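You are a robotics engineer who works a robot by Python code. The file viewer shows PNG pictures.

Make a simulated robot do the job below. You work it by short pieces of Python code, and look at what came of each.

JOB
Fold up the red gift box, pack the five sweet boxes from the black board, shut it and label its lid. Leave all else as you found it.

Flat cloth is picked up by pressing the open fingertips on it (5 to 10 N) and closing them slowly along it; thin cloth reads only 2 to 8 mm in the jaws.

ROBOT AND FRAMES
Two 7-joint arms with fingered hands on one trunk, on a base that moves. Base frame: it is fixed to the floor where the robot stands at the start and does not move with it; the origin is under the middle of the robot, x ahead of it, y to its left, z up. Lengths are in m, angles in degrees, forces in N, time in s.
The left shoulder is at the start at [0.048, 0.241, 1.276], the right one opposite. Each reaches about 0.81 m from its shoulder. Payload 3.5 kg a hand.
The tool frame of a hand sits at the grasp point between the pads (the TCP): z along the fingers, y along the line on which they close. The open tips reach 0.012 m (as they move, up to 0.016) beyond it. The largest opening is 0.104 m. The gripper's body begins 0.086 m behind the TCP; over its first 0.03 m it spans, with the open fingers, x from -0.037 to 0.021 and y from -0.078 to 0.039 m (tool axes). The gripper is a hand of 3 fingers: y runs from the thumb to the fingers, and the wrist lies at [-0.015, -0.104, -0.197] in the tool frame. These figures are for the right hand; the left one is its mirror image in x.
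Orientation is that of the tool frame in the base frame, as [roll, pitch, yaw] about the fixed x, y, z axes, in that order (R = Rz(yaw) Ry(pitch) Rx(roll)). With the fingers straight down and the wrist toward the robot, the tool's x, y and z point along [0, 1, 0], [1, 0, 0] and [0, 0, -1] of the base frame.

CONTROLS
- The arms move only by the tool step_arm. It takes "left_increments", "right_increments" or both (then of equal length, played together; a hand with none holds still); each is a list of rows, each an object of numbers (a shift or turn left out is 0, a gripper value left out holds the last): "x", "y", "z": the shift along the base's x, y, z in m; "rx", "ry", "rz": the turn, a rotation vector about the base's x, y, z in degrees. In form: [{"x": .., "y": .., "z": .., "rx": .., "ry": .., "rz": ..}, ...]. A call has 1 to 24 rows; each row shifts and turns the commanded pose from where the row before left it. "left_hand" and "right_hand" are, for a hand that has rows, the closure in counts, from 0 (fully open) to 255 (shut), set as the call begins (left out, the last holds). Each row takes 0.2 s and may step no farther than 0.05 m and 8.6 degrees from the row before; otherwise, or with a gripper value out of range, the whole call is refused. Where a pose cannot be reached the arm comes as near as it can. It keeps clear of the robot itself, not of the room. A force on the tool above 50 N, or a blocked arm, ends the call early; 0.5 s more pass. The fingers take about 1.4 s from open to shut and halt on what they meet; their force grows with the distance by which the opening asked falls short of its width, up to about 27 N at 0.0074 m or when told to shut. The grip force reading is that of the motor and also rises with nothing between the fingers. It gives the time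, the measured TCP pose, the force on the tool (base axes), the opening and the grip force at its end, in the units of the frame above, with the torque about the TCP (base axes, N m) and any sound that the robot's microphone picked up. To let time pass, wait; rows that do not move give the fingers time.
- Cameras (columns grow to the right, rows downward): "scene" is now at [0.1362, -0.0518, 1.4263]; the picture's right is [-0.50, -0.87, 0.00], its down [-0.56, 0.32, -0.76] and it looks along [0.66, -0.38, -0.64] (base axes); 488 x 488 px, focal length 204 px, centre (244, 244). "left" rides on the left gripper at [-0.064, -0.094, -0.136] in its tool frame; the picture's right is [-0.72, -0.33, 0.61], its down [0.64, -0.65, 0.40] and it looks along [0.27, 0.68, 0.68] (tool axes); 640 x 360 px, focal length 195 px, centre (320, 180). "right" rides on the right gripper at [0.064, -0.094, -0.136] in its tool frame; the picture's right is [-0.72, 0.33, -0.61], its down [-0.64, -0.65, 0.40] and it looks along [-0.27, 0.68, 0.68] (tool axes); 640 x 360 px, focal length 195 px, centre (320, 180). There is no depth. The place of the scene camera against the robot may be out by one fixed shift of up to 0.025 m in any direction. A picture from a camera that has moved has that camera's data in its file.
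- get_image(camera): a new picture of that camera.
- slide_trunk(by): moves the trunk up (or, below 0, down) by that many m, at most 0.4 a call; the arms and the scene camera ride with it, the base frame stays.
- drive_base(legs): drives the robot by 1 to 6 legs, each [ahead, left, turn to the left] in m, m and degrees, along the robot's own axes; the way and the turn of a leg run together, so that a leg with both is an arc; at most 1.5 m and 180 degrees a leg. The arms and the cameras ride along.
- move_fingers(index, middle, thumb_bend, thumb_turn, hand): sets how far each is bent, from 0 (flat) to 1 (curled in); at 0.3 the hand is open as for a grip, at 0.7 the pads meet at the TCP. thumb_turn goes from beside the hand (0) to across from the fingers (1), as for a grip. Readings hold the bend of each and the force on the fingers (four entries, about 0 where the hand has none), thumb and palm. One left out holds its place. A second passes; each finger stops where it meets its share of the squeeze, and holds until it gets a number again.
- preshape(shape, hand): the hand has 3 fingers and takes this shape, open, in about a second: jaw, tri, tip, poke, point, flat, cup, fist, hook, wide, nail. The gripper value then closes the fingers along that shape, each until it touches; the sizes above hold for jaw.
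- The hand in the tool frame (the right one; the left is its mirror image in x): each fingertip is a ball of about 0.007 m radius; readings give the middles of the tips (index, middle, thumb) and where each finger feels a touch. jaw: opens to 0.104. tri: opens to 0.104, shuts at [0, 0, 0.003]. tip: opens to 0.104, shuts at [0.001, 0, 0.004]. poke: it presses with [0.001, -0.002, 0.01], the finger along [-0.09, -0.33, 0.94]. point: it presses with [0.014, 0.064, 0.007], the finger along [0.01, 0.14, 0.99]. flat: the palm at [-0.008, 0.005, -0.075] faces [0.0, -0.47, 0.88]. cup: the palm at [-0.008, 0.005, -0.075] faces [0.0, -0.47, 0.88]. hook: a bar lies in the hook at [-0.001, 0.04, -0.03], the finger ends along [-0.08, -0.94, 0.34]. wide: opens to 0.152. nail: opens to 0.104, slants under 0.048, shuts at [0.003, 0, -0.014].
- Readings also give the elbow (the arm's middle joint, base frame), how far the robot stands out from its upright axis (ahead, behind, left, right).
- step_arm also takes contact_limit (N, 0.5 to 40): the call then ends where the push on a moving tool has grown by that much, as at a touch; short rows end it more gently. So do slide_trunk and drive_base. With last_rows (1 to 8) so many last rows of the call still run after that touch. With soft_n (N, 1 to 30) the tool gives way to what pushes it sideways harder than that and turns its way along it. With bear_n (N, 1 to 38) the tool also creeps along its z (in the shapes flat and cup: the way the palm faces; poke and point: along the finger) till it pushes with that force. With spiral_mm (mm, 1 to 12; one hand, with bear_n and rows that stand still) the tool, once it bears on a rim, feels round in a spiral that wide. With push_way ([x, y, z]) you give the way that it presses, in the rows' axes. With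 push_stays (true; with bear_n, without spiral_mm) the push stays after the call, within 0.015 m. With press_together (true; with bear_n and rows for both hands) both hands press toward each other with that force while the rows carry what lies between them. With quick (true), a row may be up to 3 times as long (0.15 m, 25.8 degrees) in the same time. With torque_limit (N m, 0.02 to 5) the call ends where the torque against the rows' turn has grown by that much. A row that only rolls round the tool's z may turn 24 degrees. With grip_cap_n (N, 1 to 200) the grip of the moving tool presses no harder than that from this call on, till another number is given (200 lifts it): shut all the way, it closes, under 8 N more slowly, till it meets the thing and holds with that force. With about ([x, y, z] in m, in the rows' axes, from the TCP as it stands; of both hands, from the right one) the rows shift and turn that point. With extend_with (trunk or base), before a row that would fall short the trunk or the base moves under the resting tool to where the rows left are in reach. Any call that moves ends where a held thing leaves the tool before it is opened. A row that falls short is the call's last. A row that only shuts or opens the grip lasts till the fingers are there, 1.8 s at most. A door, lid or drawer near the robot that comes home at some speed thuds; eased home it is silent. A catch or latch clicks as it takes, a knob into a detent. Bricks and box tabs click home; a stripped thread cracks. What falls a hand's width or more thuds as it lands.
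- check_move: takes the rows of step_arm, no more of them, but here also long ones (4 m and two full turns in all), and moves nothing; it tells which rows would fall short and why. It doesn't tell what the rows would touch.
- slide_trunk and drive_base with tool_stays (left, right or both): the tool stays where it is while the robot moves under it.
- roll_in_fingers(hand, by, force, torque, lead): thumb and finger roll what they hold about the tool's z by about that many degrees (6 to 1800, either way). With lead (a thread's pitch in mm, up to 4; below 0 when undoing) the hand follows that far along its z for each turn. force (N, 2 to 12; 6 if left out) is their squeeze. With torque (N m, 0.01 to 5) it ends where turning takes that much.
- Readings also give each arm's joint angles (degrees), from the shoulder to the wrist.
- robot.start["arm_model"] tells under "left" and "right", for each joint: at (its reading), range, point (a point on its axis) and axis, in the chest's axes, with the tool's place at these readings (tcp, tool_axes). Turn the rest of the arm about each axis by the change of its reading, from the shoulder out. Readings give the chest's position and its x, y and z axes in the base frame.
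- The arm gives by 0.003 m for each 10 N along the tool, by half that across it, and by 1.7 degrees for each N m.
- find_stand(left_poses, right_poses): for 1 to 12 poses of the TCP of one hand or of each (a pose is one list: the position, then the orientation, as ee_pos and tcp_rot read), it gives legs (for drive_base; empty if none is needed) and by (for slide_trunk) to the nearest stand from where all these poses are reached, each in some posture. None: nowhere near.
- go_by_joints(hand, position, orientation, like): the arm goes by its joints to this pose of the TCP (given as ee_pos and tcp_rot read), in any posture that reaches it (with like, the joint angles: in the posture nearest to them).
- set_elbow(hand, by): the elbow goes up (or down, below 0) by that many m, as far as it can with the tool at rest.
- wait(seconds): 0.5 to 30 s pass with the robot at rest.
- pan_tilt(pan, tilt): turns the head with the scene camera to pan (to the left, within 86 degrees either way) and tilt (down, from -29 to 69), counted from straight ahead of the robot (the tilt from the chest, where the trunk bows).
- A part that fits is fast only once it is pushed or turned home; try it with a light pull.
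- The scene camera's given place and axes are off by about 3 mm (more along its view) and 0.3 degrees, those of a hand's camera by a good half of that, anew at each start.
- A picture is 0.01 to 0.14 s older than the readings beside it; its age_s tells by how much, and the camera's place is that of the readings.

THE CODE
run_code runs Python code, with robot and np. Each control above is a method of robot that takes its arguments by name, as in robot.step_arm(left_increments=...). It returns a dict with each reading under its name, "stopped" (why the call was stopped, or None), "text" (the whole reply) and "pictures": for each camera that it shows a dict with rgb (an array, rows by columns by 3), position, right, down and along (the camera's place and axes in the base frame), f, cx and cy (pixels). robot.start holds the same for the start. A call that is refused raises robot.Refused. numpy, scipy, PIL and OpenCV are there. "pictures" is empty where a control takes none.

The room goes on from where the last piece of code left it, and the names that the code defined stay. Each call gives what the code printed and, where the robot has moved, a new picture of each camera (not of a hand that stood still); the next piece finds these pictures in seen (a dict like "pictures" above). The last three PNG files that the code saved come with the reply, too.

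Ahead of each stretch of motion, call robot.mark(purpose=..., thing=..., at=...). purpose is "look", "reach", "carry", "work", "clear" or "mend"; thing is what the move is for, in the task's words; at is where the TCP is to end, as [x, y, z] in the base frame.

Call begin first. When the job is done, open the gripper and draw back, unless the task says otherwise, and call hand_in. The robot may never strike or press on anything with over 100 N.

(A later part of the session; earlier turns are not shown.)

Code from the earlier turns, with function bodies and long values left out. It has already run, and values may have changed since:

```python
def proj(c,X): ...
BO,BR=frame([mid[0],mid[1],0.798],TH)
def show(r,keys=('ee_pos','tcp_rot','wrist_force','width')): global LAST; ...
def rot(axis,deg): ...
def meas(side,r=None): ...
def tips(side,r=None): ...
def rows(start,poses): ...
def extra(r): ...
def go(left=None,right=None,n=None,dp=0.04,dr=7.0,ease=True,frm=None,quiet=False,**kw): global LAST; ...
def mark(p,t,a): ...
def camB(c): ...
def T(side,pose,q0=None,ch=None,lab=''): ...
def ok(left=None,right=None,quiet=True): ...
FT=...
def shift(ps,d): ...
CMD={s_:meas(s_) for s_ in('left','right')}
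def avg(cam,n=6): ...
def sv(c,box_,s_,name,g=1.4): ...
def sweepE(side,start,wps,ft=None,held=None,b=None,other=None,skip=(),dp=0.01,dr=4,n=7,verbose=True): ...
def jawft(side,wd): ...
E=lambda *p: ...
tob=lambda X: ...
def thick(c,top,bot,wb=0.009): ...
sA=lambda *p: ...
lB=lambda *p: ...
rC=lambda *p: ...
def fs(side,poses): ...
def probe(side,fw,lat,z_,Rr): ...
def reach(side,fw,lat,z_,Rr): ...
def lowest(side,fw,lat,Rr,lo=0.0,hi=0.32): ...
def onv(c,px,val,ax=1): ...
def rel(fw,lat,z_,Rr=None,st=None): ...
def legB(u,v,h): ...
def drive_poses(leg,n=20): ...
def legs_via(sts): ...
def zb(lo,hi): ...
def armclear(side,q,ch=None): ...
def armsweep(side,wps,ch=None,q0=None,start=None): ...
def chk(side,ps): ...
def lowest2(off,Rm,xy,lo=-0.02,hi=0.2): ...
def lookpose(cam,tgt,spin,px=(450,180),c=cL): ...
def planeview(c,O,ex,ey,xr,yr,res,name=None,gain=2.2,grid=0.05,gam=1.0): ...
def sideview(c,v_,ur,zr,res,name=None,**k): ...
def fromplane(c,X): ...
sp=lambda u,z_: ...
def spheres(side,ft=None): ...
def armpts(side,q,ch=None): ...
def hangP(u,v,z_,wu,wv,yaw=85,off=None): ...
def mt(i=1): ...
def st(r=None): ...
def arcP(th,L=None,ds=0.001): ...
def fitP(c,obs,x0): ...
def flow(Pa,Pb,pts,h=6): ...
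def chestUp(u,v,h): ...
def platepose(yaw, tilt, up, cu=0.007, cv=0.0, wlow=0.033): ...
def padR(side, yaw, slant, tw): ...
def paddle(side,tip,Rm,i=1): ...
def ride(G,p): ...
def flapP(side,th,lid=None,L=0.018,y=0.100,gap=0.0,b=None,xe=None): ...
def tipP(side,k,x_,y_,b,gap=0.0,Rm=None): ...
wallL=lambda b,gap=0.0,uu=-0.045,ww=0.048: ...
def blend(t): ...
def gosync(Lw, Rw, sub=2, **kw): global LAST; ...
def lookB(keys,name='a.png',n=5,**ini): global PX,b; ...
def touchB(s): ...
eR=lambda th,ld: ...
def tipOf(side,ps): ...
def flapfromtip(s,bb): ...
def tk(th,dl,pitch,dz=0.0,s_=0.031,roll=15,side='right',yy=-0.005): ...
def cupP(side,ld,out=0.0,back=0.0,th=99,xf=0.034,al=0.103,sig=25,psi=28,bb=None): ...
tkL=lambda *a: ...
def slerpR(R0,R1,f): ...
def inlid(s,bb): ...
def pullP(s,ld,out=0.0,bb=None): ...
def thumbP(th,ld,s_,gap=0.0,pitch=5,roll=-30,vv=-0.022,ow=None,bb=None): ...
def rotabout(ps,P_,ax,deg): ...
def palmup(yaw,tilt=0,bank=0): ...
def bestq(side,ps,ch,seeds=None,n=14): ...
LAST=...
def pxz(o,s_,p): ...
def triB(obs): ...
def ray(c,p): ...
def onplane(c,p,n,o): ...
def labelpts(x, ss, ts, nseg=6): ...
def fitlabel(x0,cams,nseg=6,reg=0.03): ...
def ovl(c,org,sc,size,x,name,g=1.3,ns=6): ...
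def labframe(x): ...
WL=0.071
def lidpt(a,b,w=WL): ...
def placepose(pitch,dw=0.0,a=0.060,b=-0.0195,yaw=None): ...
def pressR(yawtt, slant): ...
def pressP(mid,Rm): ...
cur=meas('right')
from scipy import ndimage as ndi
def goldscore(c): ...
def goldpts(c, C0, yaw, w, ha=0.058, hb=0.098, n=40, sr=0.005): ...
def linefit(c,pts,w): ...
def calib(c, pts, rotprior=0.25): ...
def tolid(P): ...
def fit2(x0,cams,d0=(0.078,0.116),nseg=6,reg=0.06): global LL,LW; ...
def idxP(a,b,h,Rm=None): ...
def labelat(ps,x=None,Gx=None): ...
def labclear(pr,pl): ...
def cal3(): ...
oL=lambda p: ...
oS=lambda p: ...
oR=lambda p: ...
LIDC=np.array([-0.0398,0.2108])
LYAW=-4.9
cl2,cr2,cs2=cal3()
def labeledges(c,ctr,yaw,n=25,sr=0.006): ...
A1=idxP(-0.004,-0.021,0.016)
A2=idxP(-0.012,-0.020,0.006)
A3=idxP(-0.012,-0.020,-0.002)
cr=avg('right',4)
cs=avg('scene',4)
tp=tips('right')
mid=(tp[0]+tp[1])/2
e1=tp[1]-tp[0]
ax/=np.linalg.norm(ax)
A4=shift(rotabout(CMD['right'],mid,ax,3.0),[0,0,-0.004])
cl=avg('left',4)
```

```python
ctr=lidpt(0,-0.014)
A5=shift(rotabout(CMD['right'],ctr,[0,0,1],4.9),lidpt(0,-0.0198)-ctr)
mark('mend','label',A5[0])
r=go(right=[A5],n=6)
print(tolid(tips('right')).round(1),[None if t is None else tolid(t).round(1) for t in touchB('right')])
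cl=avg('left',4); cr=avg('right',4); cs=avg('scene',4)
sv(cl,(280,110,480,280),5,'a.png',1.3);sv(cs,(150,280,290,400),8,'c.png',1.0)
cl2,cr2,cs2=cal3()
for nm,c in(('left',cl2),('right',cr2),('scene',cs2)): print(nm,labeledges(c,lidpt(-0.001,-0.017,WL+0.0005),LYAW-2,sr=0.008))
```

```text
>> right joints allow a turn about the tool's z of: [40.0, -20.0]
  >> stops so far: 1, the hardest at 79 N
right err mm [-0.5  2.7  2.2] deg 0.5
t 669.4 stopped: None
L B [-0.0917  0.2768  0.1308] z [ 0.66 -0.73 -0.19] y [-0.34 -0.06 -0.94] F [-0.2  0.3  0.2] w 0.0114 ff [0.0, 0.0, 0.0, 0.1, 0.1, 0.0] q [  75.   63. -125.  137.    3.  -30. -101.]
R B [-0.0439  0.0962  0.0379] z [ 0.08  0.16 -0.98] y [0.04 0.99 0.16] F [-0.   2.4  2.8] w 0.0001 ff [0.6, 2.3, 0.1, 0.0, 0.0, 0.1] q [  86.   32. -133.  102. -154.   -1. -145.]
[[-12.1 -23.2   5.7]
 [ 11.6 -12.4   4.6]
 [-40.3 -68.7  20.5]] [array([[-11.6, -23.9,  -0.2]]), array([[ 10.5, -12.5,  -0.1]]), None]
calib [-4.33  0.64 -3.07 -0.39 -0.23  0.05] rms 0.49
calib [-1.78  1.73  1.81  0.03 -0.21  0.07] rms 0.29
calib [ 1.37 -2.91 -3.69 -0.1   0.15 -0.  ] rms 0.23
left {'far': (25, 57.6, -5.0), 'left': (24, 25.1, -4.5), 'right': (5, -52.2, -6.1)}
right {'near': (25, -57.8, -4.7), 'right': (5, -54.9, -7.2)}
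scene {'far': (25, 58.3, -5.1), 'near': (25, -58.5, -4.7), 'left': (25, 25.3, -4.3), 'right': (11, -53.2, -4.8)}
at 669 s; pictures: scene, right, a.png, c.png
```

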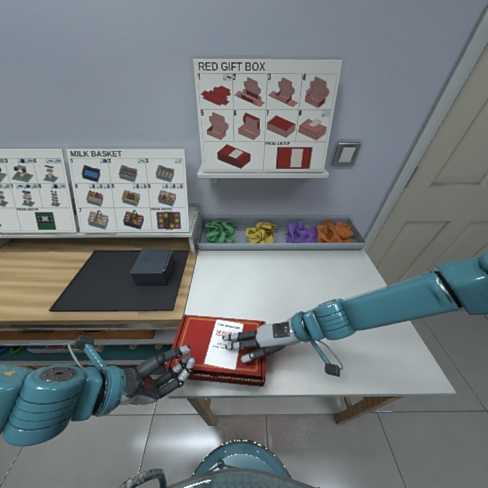

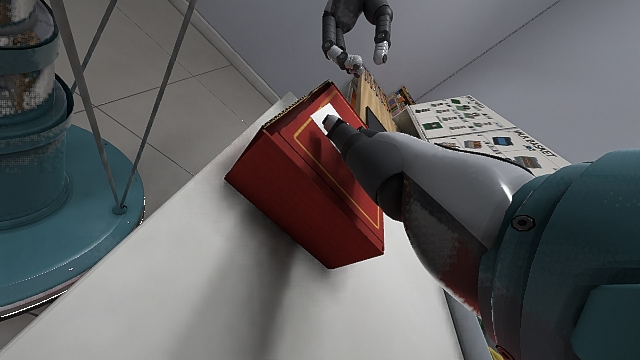

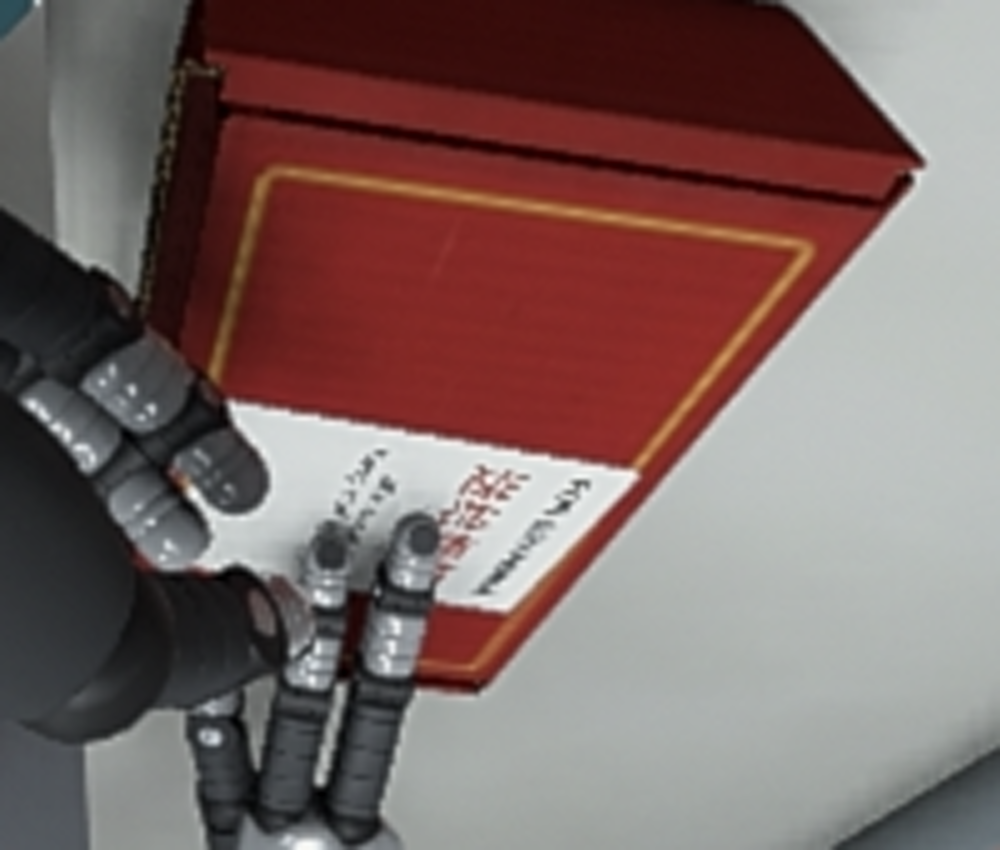

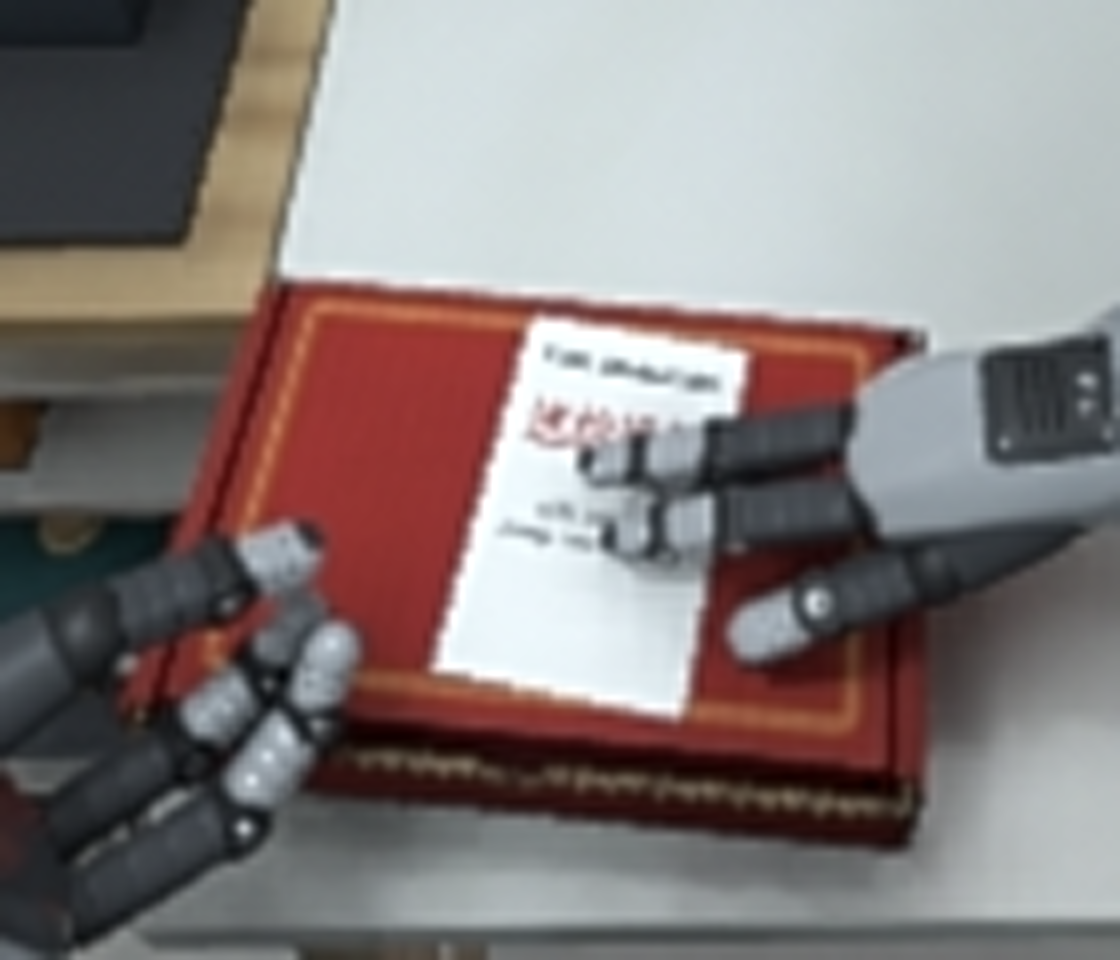

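```python
def rowsgo(side,P,**kw):
    global LAST
    r=robot.step_arm(**{side+'_increments':rows(CMD[side],P)},**kw);LAST=r;extra(r)
    CMD[side]=meas(side) if r['stopped'] else P[-1]
    print('t',r['time_s'],r['stopped'],'F',(BR.T@np.array(r[side+'_wrist_force'])).round(1),'ff',r[side+'_finger forces'],[None if t is None else tolid(t).round(1).tolist() for t in touchB(side)]);return r
ea=rot([0,0,1],LYAW)[:,0];eb=rot([0,0,1],LYAW)[:,1];ez=np.array([0,0,1.])
B0=shift(CMD['right'],0.003*eb)
def at(a,b,h): return shift(B0,a*ea+b*eb+h*ez)
mark('work','label',at(0,0,-0.009)[0])
r=rowsgo('right',[at(0,0,-0.002),at(0,0,-0.006),at(0,0,-0.009),at(0,0,-0.009),at(0,0,-0.009)])
def hop(a0,b0,a1,b1,d=-0.009):
    m=lambda f,h: at(a0+(a1-a0)*f,b0+(b1-b0)*f,h)
    return [m(0,0.000),m(0.05,0.010),m(0.35,0.016),m(0.75,0.016),m(0.97,0.010),m(1,0.003),m(1,-0.003),m(1,d+0.002),m(1,d),m(1,d),m(1,d)]
if not r['stopped'] and r['right_wrist_force'][2]<20:
    P=hop(0,0,-0.037,0.007);sweepE('right',P[2],[P[3],P[4],P[5]],ft=FT['flatR'],other=(CMD['left'],jawft('left',0.012)),n=5)
    mark('work','label',P[-1][0]);r=rowsgo('right',P)
cl=avg('left',4); cr=avg('right',4); cs=avg('scene',4)
sv(cl,(280,110,480,280),5,'a.png',1.3);sv(cr,(160,0,440,300),3,'b.png',1.2);sv(cs,(150,280,290,400),8,'c.png',1.0)
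```

```text
>> right joints allow a turn about the tool's z of: [40.0, -20.0]
  >> stops so far: 1, the hardest at 79 N
t 670.9 None F [-0.2 -1.7  9.1] ff [3.4, 5.5, 0.0, 0.1, 0.0, 0.0] [[[-12.0, -21.0, -3.1]], [[9.9, -10.0, -1.8]], None]
[(-4, 'lid', 'middletip', '5/5'), (0, 'T', 'indextip', '5/5'), (13, 'F', 'thumbtip', '5/5'), (20, 'DR', 'thumb2', '5/5'), (22, 'SR', 'thumb1', '5/5')]
  >> right joints allow a turn about the tool's z of: [30.0, -20.0]
  >> stops so far: 1, the hardest at 79 N
t 673.7 None F [-1.  -1.2  5.8] ff [1.9, 4.1, 0.0, 0.0, 0.0, 0.1] [[[-48.4, -14.6, -2.7]], [[-24.9, -1.9, -2.9]], None]
at 674 s; pictures: scene, right, a.png, b.png, c.png
```

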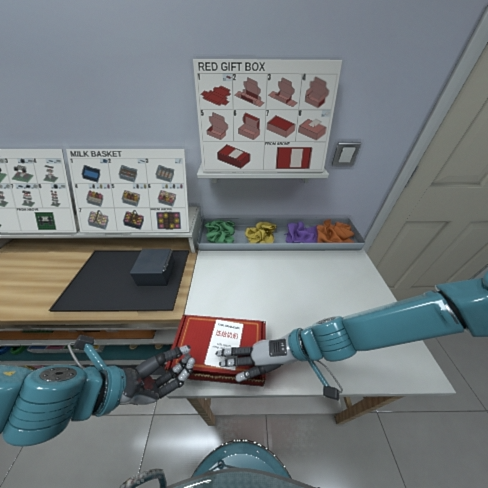

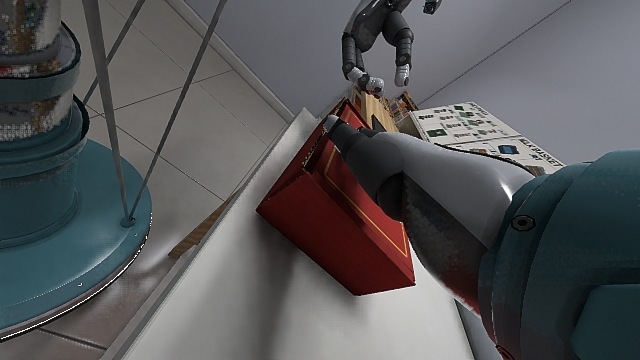

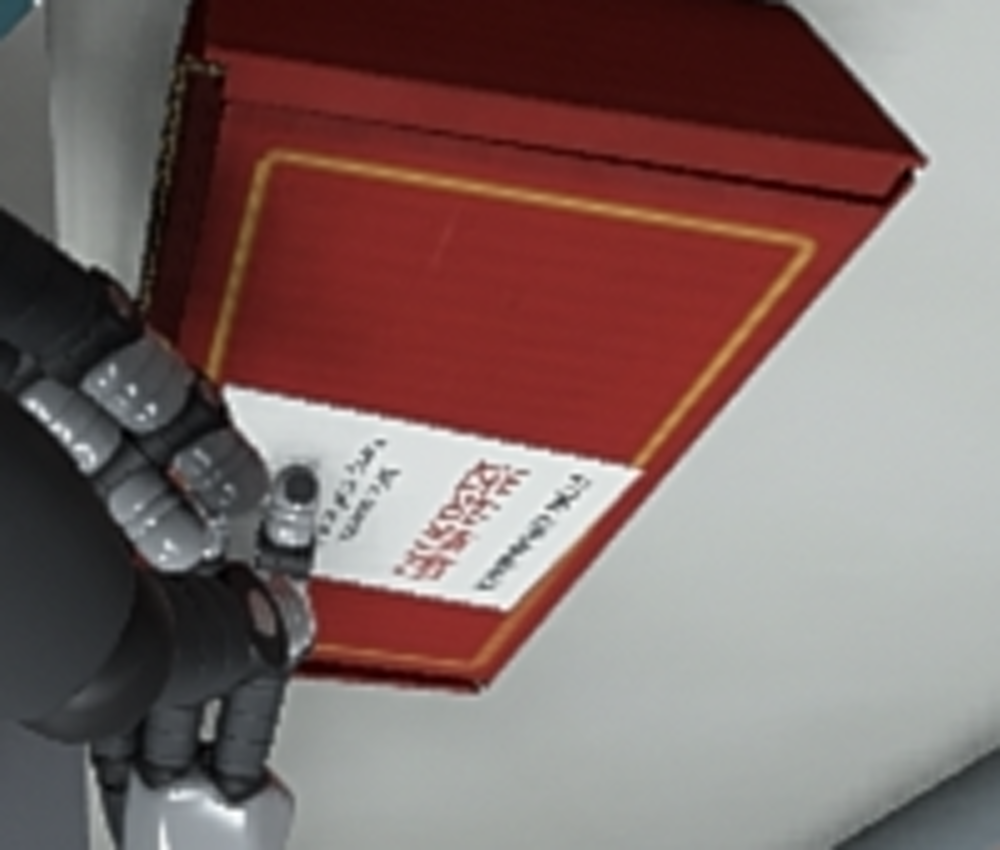

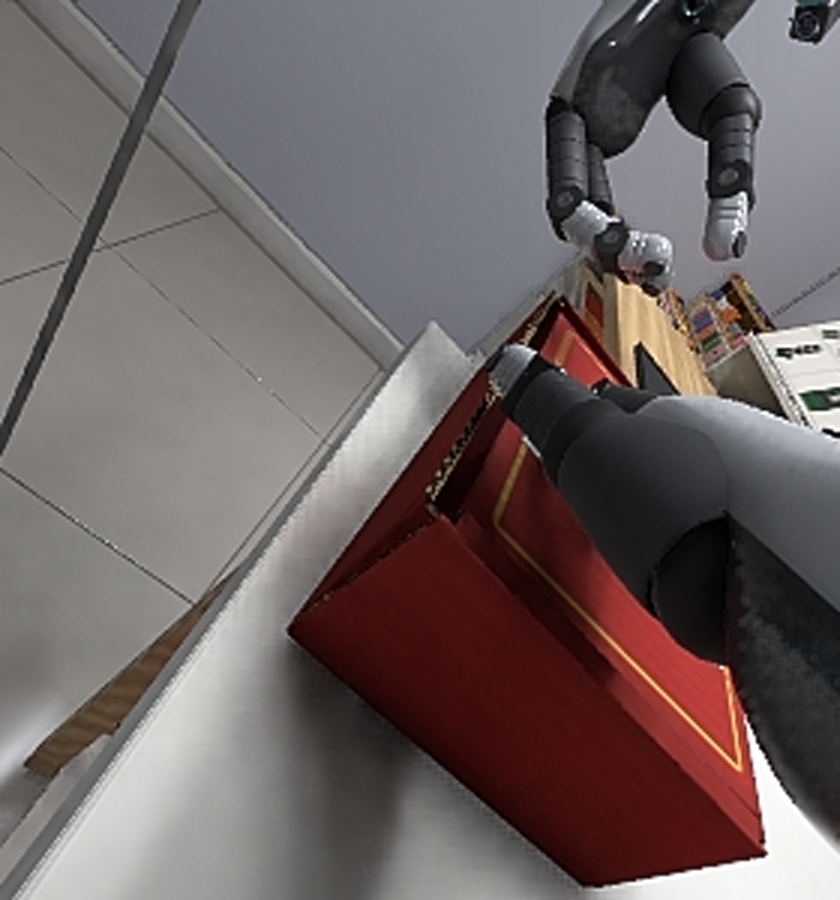

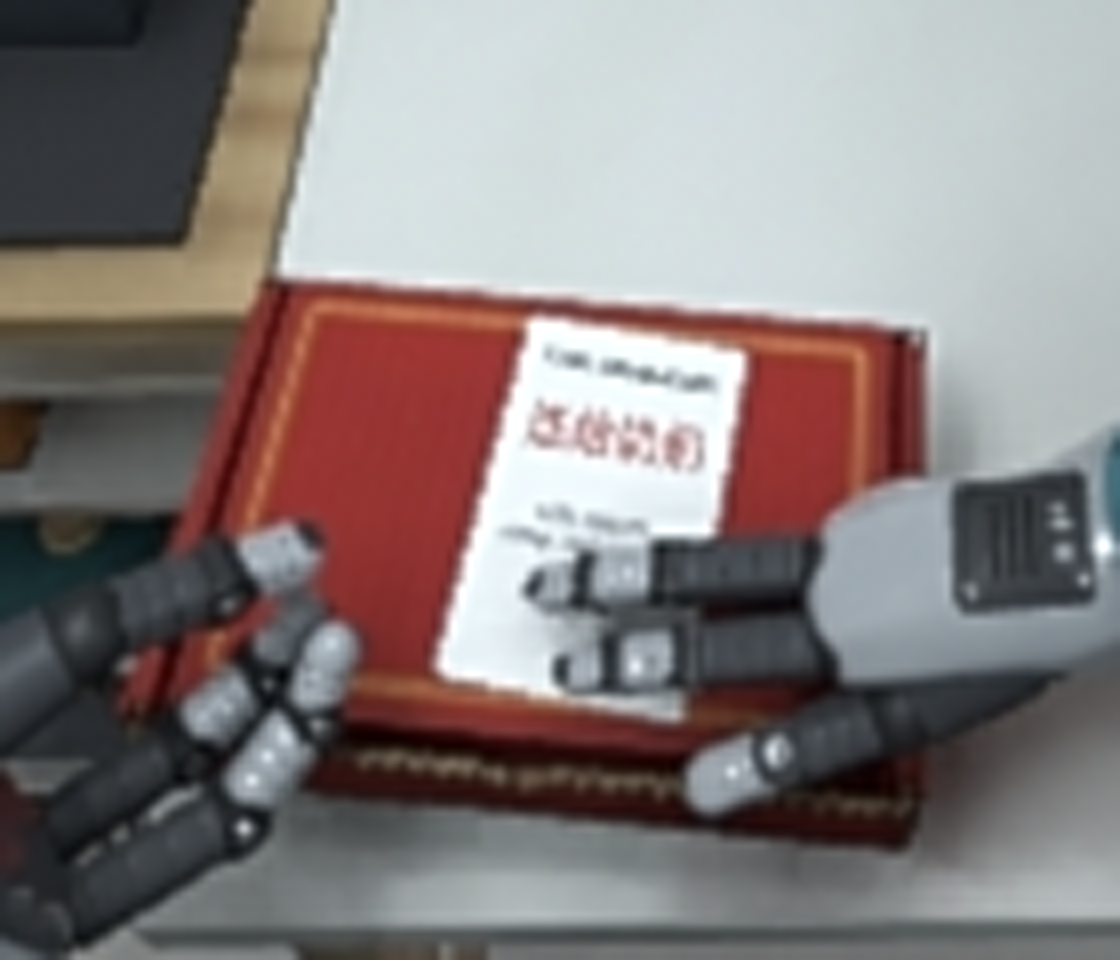

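```python
mark('work','label',at(-0.037,0.007,-0.012)[0])
r=rowsgo('right',[at(-0.037,0.007,-0.012)]*3)
m=lambda f,h: at(-0.037+0.075*f,0.007-0.008*f,h)
P=[m(0,-0.003),m(0.02,0.008),m(0.15,0.017),m(0.42,0.020),m(0.72,0.020),m(0.93,0.014),m(1,0.005),m(1,-0.002),m(1,-0.007),m(1,-0.009),m(1,-0.009),m(1,-0.009)]
if not r['stopped']:
    mark('work','label',P[-1][0]);r=rowsgo('right',P)
cl=avg('left',4); cr=avg('right',4); cs=avg('scene',4)
sv(cl,(280,110,480,280),5,'a.png',1.3);sv(cr,(160,0,440,300),3,'b.png',1.2);sv(cs,(150,280,290,400),8,'c.png',1.0)
```

```text
>> right joints allow a turn about the tool's z of: [30.0, -20.0]
  >> stops so far: 1, the hardest at 79 N
t 674.9 None F [-0.8 -0.3 10.8] ff [2.8, 7.2, 0.0, 0.0, 0.1, 0.1] [[[-47.7, -12.9, -3.5]], [[-25.5, -0.3, -2.9]], None]
  >> right joints allow a turn about the tool's z of: [50.0, -20.0]
  >> stops so far: 1, the hardest at 79 N
t 677.9 None F [ 0.1 -1.4  7.7] ff [1.5, 6.5, 0.1, 0.0, 0.0, 0.1] [[[25.5, -24.3, -2.8]], [[48.7, -10.8, -2.2]], None]
at 678 s; pictures: scene, right, a.png, b.png, c.png
```

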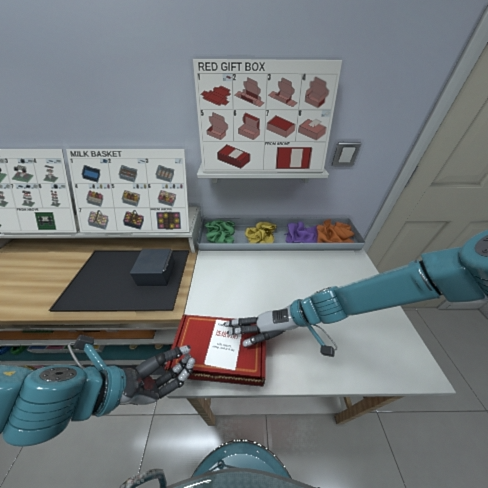

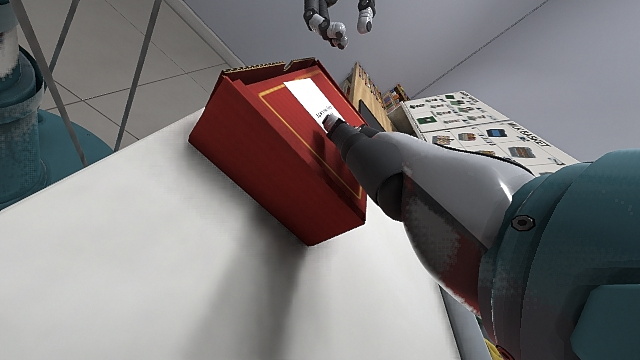

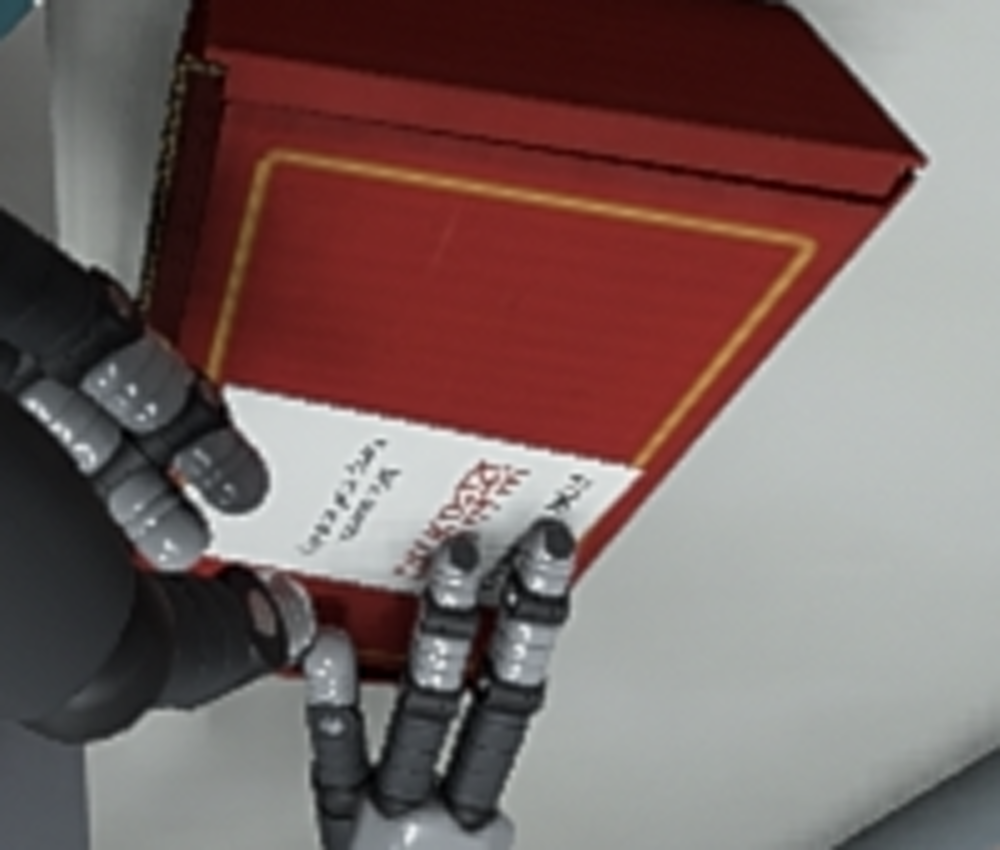

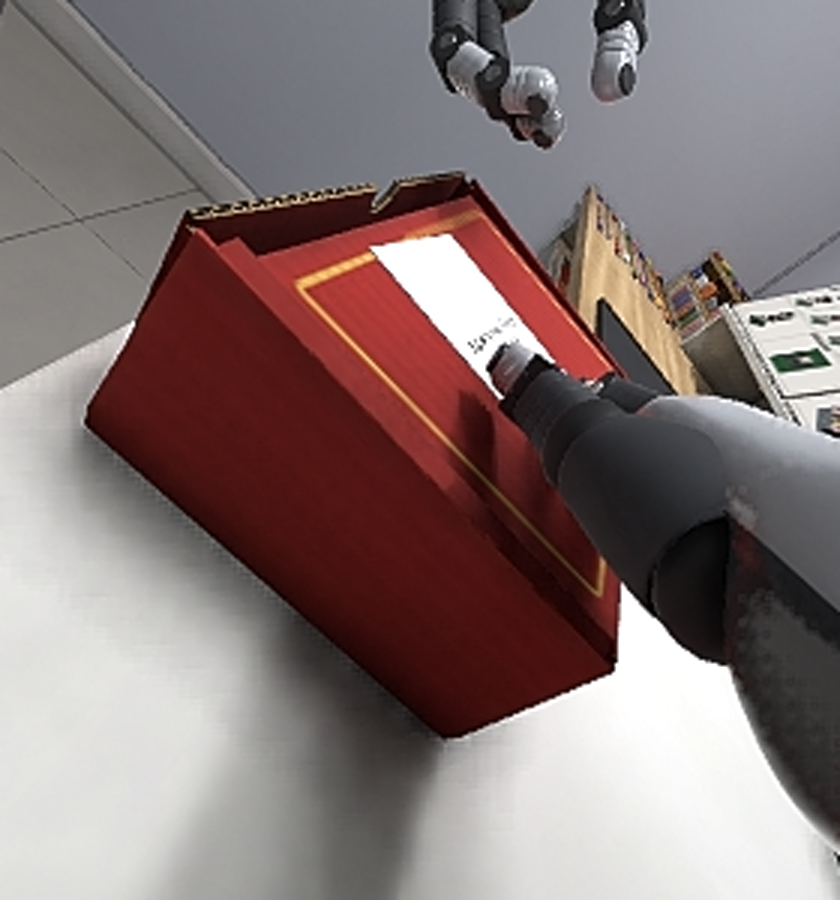

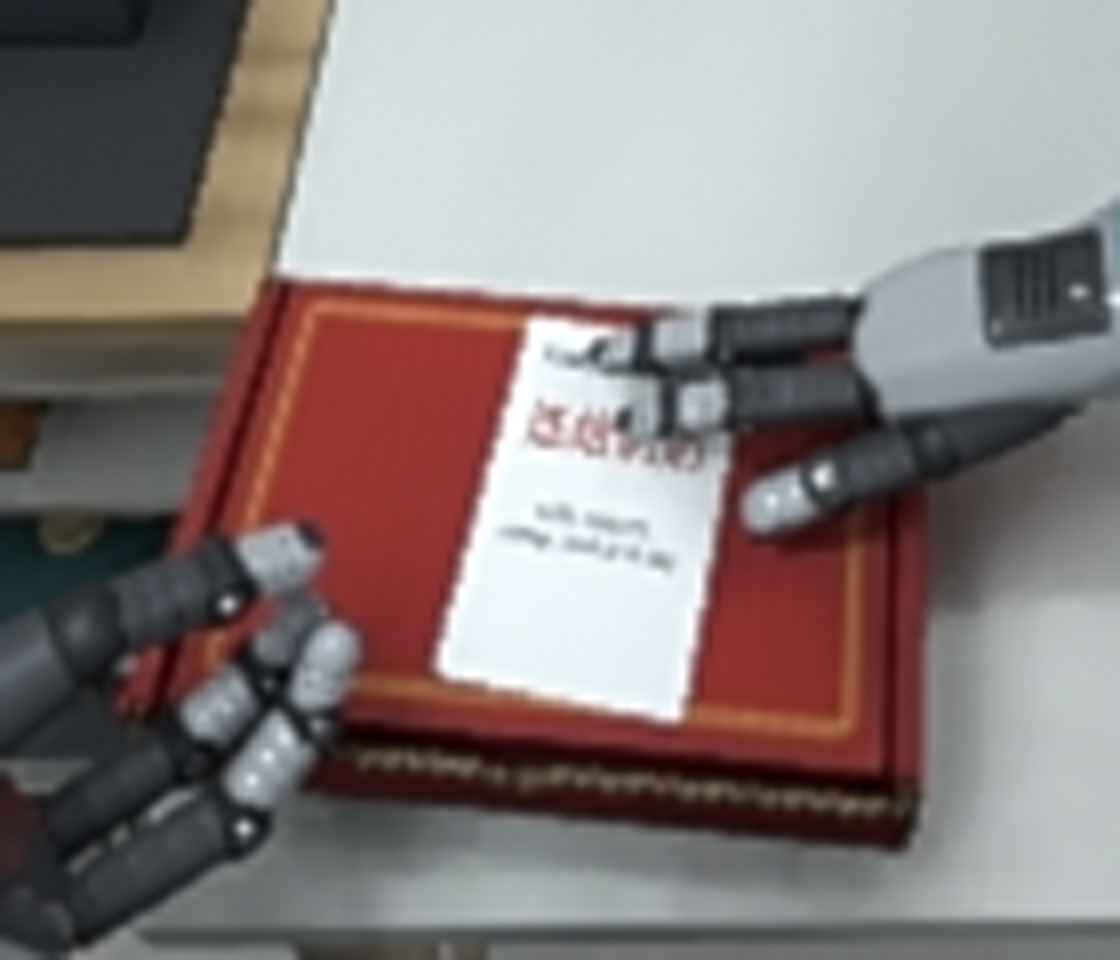

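```python
Lc=CMD['left'];Rc=CMD['right']
L1=(Lc[0]+[0.015,0.025,0.030],rot([0,0,1],4)@Lc[1]);L2=(np.array([0.0,0.43,0.215]),rot([0,0,1],22)@Lc[1])
R1=shift(Rc,[0,-0.004,0.035]);R2=(Rc[0]+[-0.01,-0.17,0.125],rot([0,0,1],4)@Rc[1])
q=None
for p in(L1,L2): q=T('left',p,q)
q=None
for p in(R1,R2): q=T('right',p,q)
sweepE('left',Lc,[L1],ft=jawft('left',0.05),n=3);sweepE('left',L1,[L2],ft=jawft('left',0.104),n=3)
sweepE('right',R1,[R2],ft=FT['flatR'],n=3);sweepE('right',R2,[],ft=jawft('right',0.104),n=3)
armsweep('left',[L1,L2]);armsweep('right',[R1,R2])
good=ok(left=[L1,L2],right=[R1,R2]);print(good)
if good:
    mark('clear','red gift box',R2[0])
    r=go(left=[L1,L2],right=[R1,R2],n=11,left_hand=0,right_hand=0)
    r=robot.preshape(shape='jaw',hand='right');show(r)
    cl=avg('left',4); cr=avg('right',4); cs=avg('scene',6)
    sv(cl,(200,40,520,320),3,'a.png',1.3);sv(cr,(140,0,440,300),3,'b.png',1.2);sv(cs,(30,200,380,420),4,'c.png',1.0)
```

```text
[  62.   72. -104.  141.   21.  -32. -119.] e 0.0 0.0 margin 3 elbow [-0.27  0.68  0.41] wrist [-0.18  0.44  0.3 ]
 [  62.   89.  -87.  136.   52.  -27. -134.] e 0.0 0.0 margin 8 elbow [-0.33  0.7   0.46] wrist [-0.14  0.53  0.35]
 [  95.   28. -141.   98. -145.   -9. -145.] e 0.0 0.0 margin 6 elbow [-0.09 -0.2   0.46] wrist [-0.03 -0.04  0.24]
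 [ 129.   52. -147.  109. -164.  -36. -125.] e 0.185 20.6 margin 0 elbow [-0.18 -0.31  0.57] wrist [-0.03 -0.21  0.33]
[(14, 'F', 'index1', '1/6'), (20, 'DL', 'index2', '1/6'), (25, 'T', 'indextip', '1/6')]
[(27, 'DL', 'indextip', '1/17'), (28, 'T', 'indextip', '1/17'), (28, 'lid', 'indextip', '1/17')]
[(19, 'lid', 'middletip', '1/20'), (28, 'B', 'middletip', '1/20'), (37, 'DR', 'thumbtip', '1/20')]
[(128, 'OR', 'middletip', '1/1'), (128, 'SR', 'middletip', '1/1'), (131, 'table', 'thumbtip', '1/1')]
left arm [(210, 'F', 25), (210, 'OL', 25), (211, 'SL', 25)] q end [  68.   89.  -93.  136.   51.  -27. -134.] emax 0.0
right arm [(165, 'OR', 25), (165, 'SR', 25), (170, 'B', 25)] q end [ 129.   52. -147.  109. -164.  -36. -125.] emax 0.1847
['right hand would fall short: row 3, 4, 5 (row 3: joint 3, 5 at its end (1 is at the shoulder); short by 0.033 m and 1.0 degrees; another posture of the arm reaches the last pose; with extend_with the robot looks for a place from which the rows are in reach)', 'left fingertips at the last pose, as now bent (base frame): [[0.52, 0.068, 0.997], [0.516, 0.052, 1.002], [0.525, 0.068, 1.025]]']
False
at 678 s; pictures: scene
```

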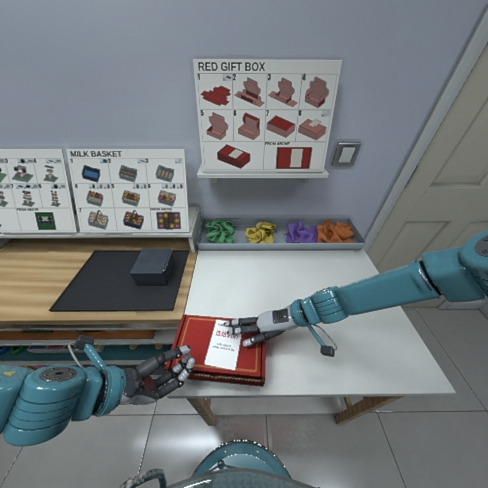

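```python
R1=(Rc[0]+[-0.004,-0.006,0.036],slerpR(Rc[1],cur[1],0.08));R2=(np.array([-0.05,-0.01,0.175]),cur[1])
L1=(Lc[0]+[0.022,0.025,0.027],rot([0,0,1],3)@Lc[1]);L2=(np.array([0.02,0.43,0.21]),rot([0,0,1],20)@Lc[1])
sweepE('left',Lc,[L1],ft=jawft('left',0.05),n=3);sweepE('left',L1,[L2],ft=jawft('left',0.104),n=3)
sweepE('right',R1,[R2],ft=FT['flatR'],n=3);sweepE('right',R2,[],ft=jawft('right',0.104),n=3)
good=ok(left=[L1,L2],right=[R1,R2]);print(good)
if good:
    mark('clear','red gift box',R2[0])
    r=go(left=[L1,L2],right=[R1,R2],n=12,left_hand=0,right_hand=0)
    r=robot.preshape(shape='jaw',hand='right');show(r)
    cl=avg('left',4); cr=avg('right',4); cs=avg('scene',6)
    sv(cl,(200,40,520,320),3,'a.png',1.3);sv(cr,(140,100,380,340),4,'b.png',1.2);sv(cs,(30,200,380,420),4,'c.png',1.0)
```

```text
[(14, 'F', 'index1', '1/6'), (20, 'DL', 'index2', '1/6'), (25, 'T', 'indextip', '1/6')]
[(23, 'lid', 'indextip', '1/18'), (24, 'DL', 'indextip', '1/18'), (24, 'T', 'indextip', '1/18')]
[(24, 'lid', 'middletip', '1/17'), (31, 'B', 'middletip', '1/17'), (41, 'DR', 'thumbtip', '1/17')]
[(131, 'SR', 'middletip', '1/1'), (132, 'OR', 'middletip', '1/1'), (136, 'B', 'middletip', '1/1')]
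True
  >> left joints allow a turn about the tool's z of: [140.0, 0.0]
  >> right joints allow a turn about the tool's z of: [10.0, -60.0]
  >> stops so far: 1, the hardest at 79 N
left err mm [ 0.2  0.9 -0.3] deg 0.3
right err mm [ 1.2  1.1 -3.6] deg 0.4
t 681.0 stopped: None
L B [0.0202 0.4309 0.2097] z [ 0.87 -0.45 -0.19] y [-0.29 -0.18 -0.94] F [-0.4  0.1 -0.5] w 0.0978 ff [0.1, 0.0, 0.0, 0.0, 0.0, 0.0] q [  93.   85. -118.  130.   58.  -24. -140.]
R B [-0.0488 -0.0089  0.1714] z [-0.01  0.65 -0.76] y [0.71 0.53 0.45] F [-0.1  0.3 -0.2] w 0.0963 ff [0.0, 0.0, 0.1, 0.1, 0.0, 0.0] q [  89.   72. -131.  118. -137.  -20. -134.]
t 682.0 stopped: None
L B [0.0201 0.4306 0.2097] z [ 0.87 -0.45 -0.19] y [-0.29 -0.18 -0.94] F [-0.1  0.3  0.4] w 0.0978 ff [0.1, 0.0, 0.0, 0.1, 0.0, 0.0] q [  93.   85. -118.  130.   58.  -24. -140.]
R B [-0.0489 -0.0088  0.1713] z [-0.01  0.65 -0.76] y [0.71 0.53 0.45] F [ 0.1 -0.6 -0.9] w 0.0973 ff [0.0, 0.1, 0.1, 0.1, 0.1, 0.0] q [  89.   72. -131.  118. -137.  -20. -134.]
at 686 s; pictures: scene, right, left, a.png, b.png, c.png
```

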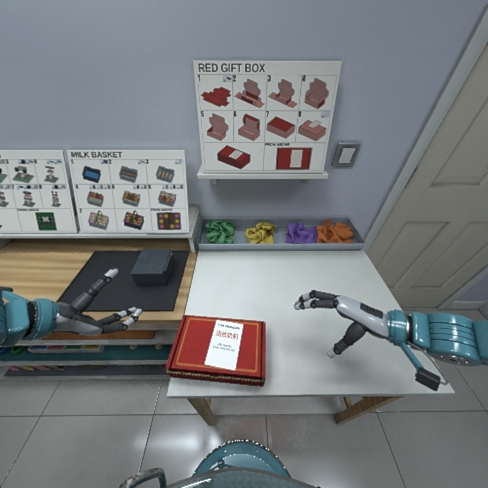

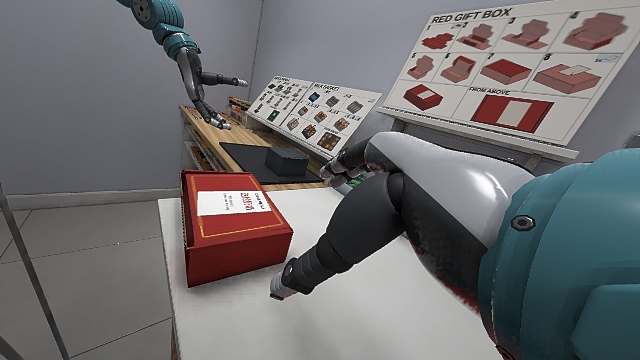

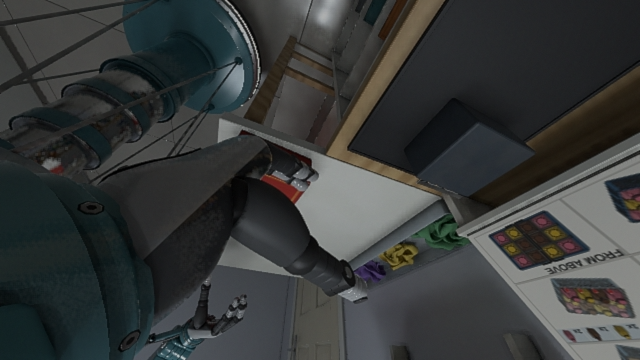

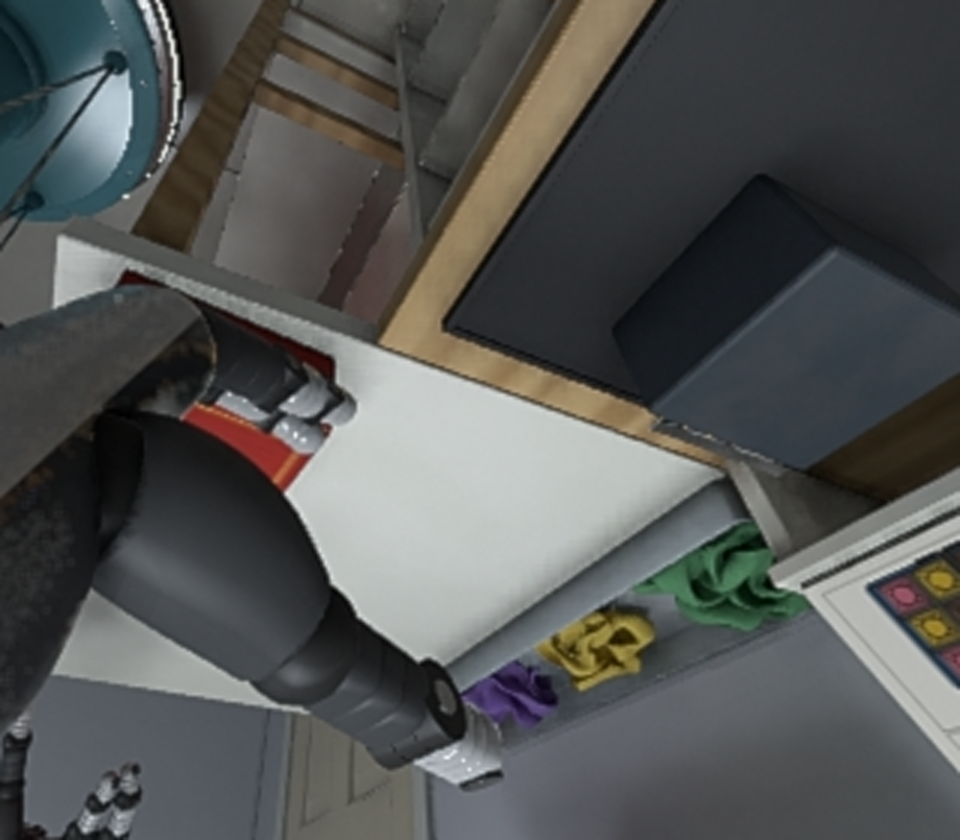

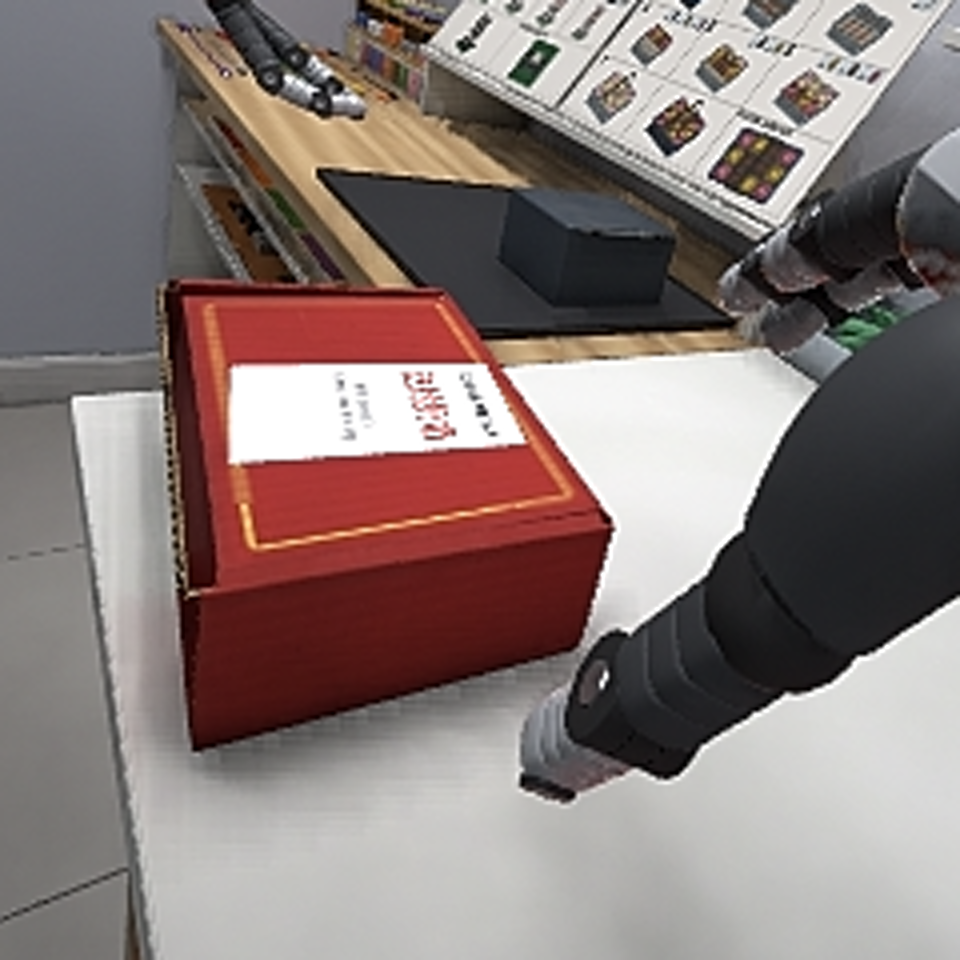

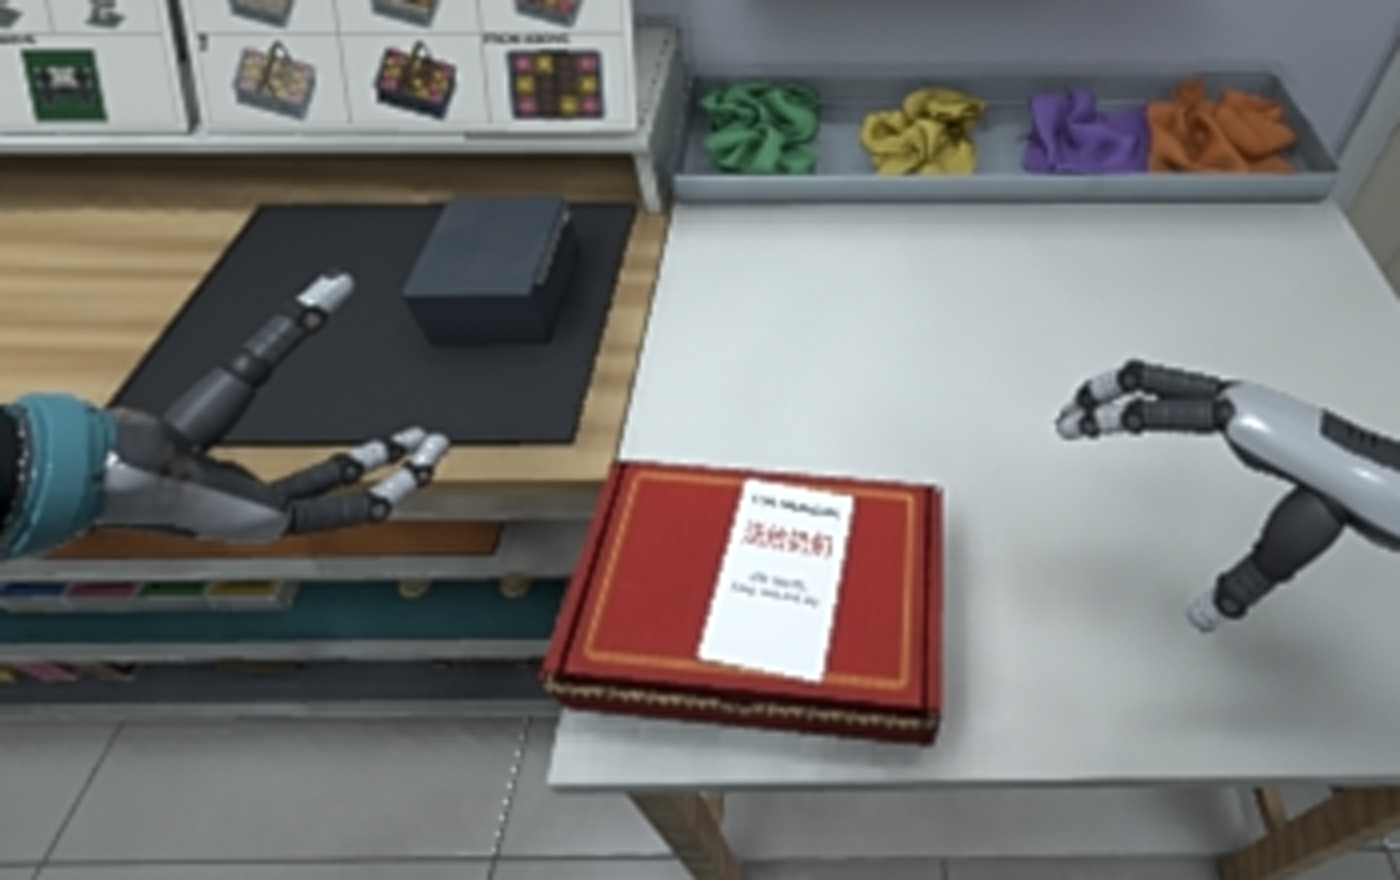

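```python
cr_a,cs_a=cr,cs
r=robot.wait(seconds=5);show(r)
cr=avg('right',6); cs=avg('scene',6)
for nm,a,b,bx in(('right',cr_a,cr,(175,165,300,290)),('scene',cs_a,cs,(160,310,272,390))):
    d=np.abs(a['rgb'].astype(float)-b['rgb'])[bx[1]:bx[3],bx[0]:bx[2]].mean(2);print(nm,'diff mean',d.mean().round(2),'max',d.max().round(1))
cr2=calib(cr,goldpts(cr,LIDC,LYAW,WL-0.002,sr=0.007));cs2=calib(cs,goldpts(cs,LIDC+[0.002,0.003],LYAW,WL,sr=0.007))
for nm,c in(('right',cr2),('scene',cs2)): print(nm,labeledges(c,lidpt(0,-0.014,WL+0.0005),LYAW-4.8))
sv(cr,(170,160,310,300),7,'a.png',1.1);sv(cs,(150,295,290,400),8,'b.png',1.0)
```

```text
t 693.1 stopped: None
L B [0.0201 0.4306 0.2097] z [ 0.87 -0.45 -0.19] y [-0.29 -0.18 -0.94] F [-0.4  0.4  0.6] w 0.0978 ff [0.0, 0.1, 0.0, 0.0, 0.0, 0.1] q [  93.   85. -118.  130.   58.  -24. -140.]
R B [-0.0488 -0.0088  0.1713] z [-0.01  0.65 -0.76] y [0.71 0.53 0.45] F [0.1 0.1 0.7] w 0.0944 ff [0.0, 0.1, 0.1, 0.0, 0.1, 0.1] q [  89.   72. -131.  118. -137.  -20. -134.]
right diff mean 6.58 max 35.1
scene diff mean 0.37 max 6.4
calib [ 5.27 -0.46  6.79 -0.25  1.55 -0.14] rms 0.47
calib [11.96 -4.7   2.63 -0.04  1.27 -0.07] rms 0.71
right {'far': (25, 57.7, -4.8), 'near': (25, -57.6, -5.6), 'left': (25, 24.6, -4.6), 'right': (25, -53.0, -4.5)}
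scene {'far': (22, 58.7, -5.4), 'near': (25, -58.5, -5.3), 'left': (25, 24.9, -4.5), 'right': (25, -53.5, -4.8)}
at 697 s; pictures: scene, a.png, b.png
```

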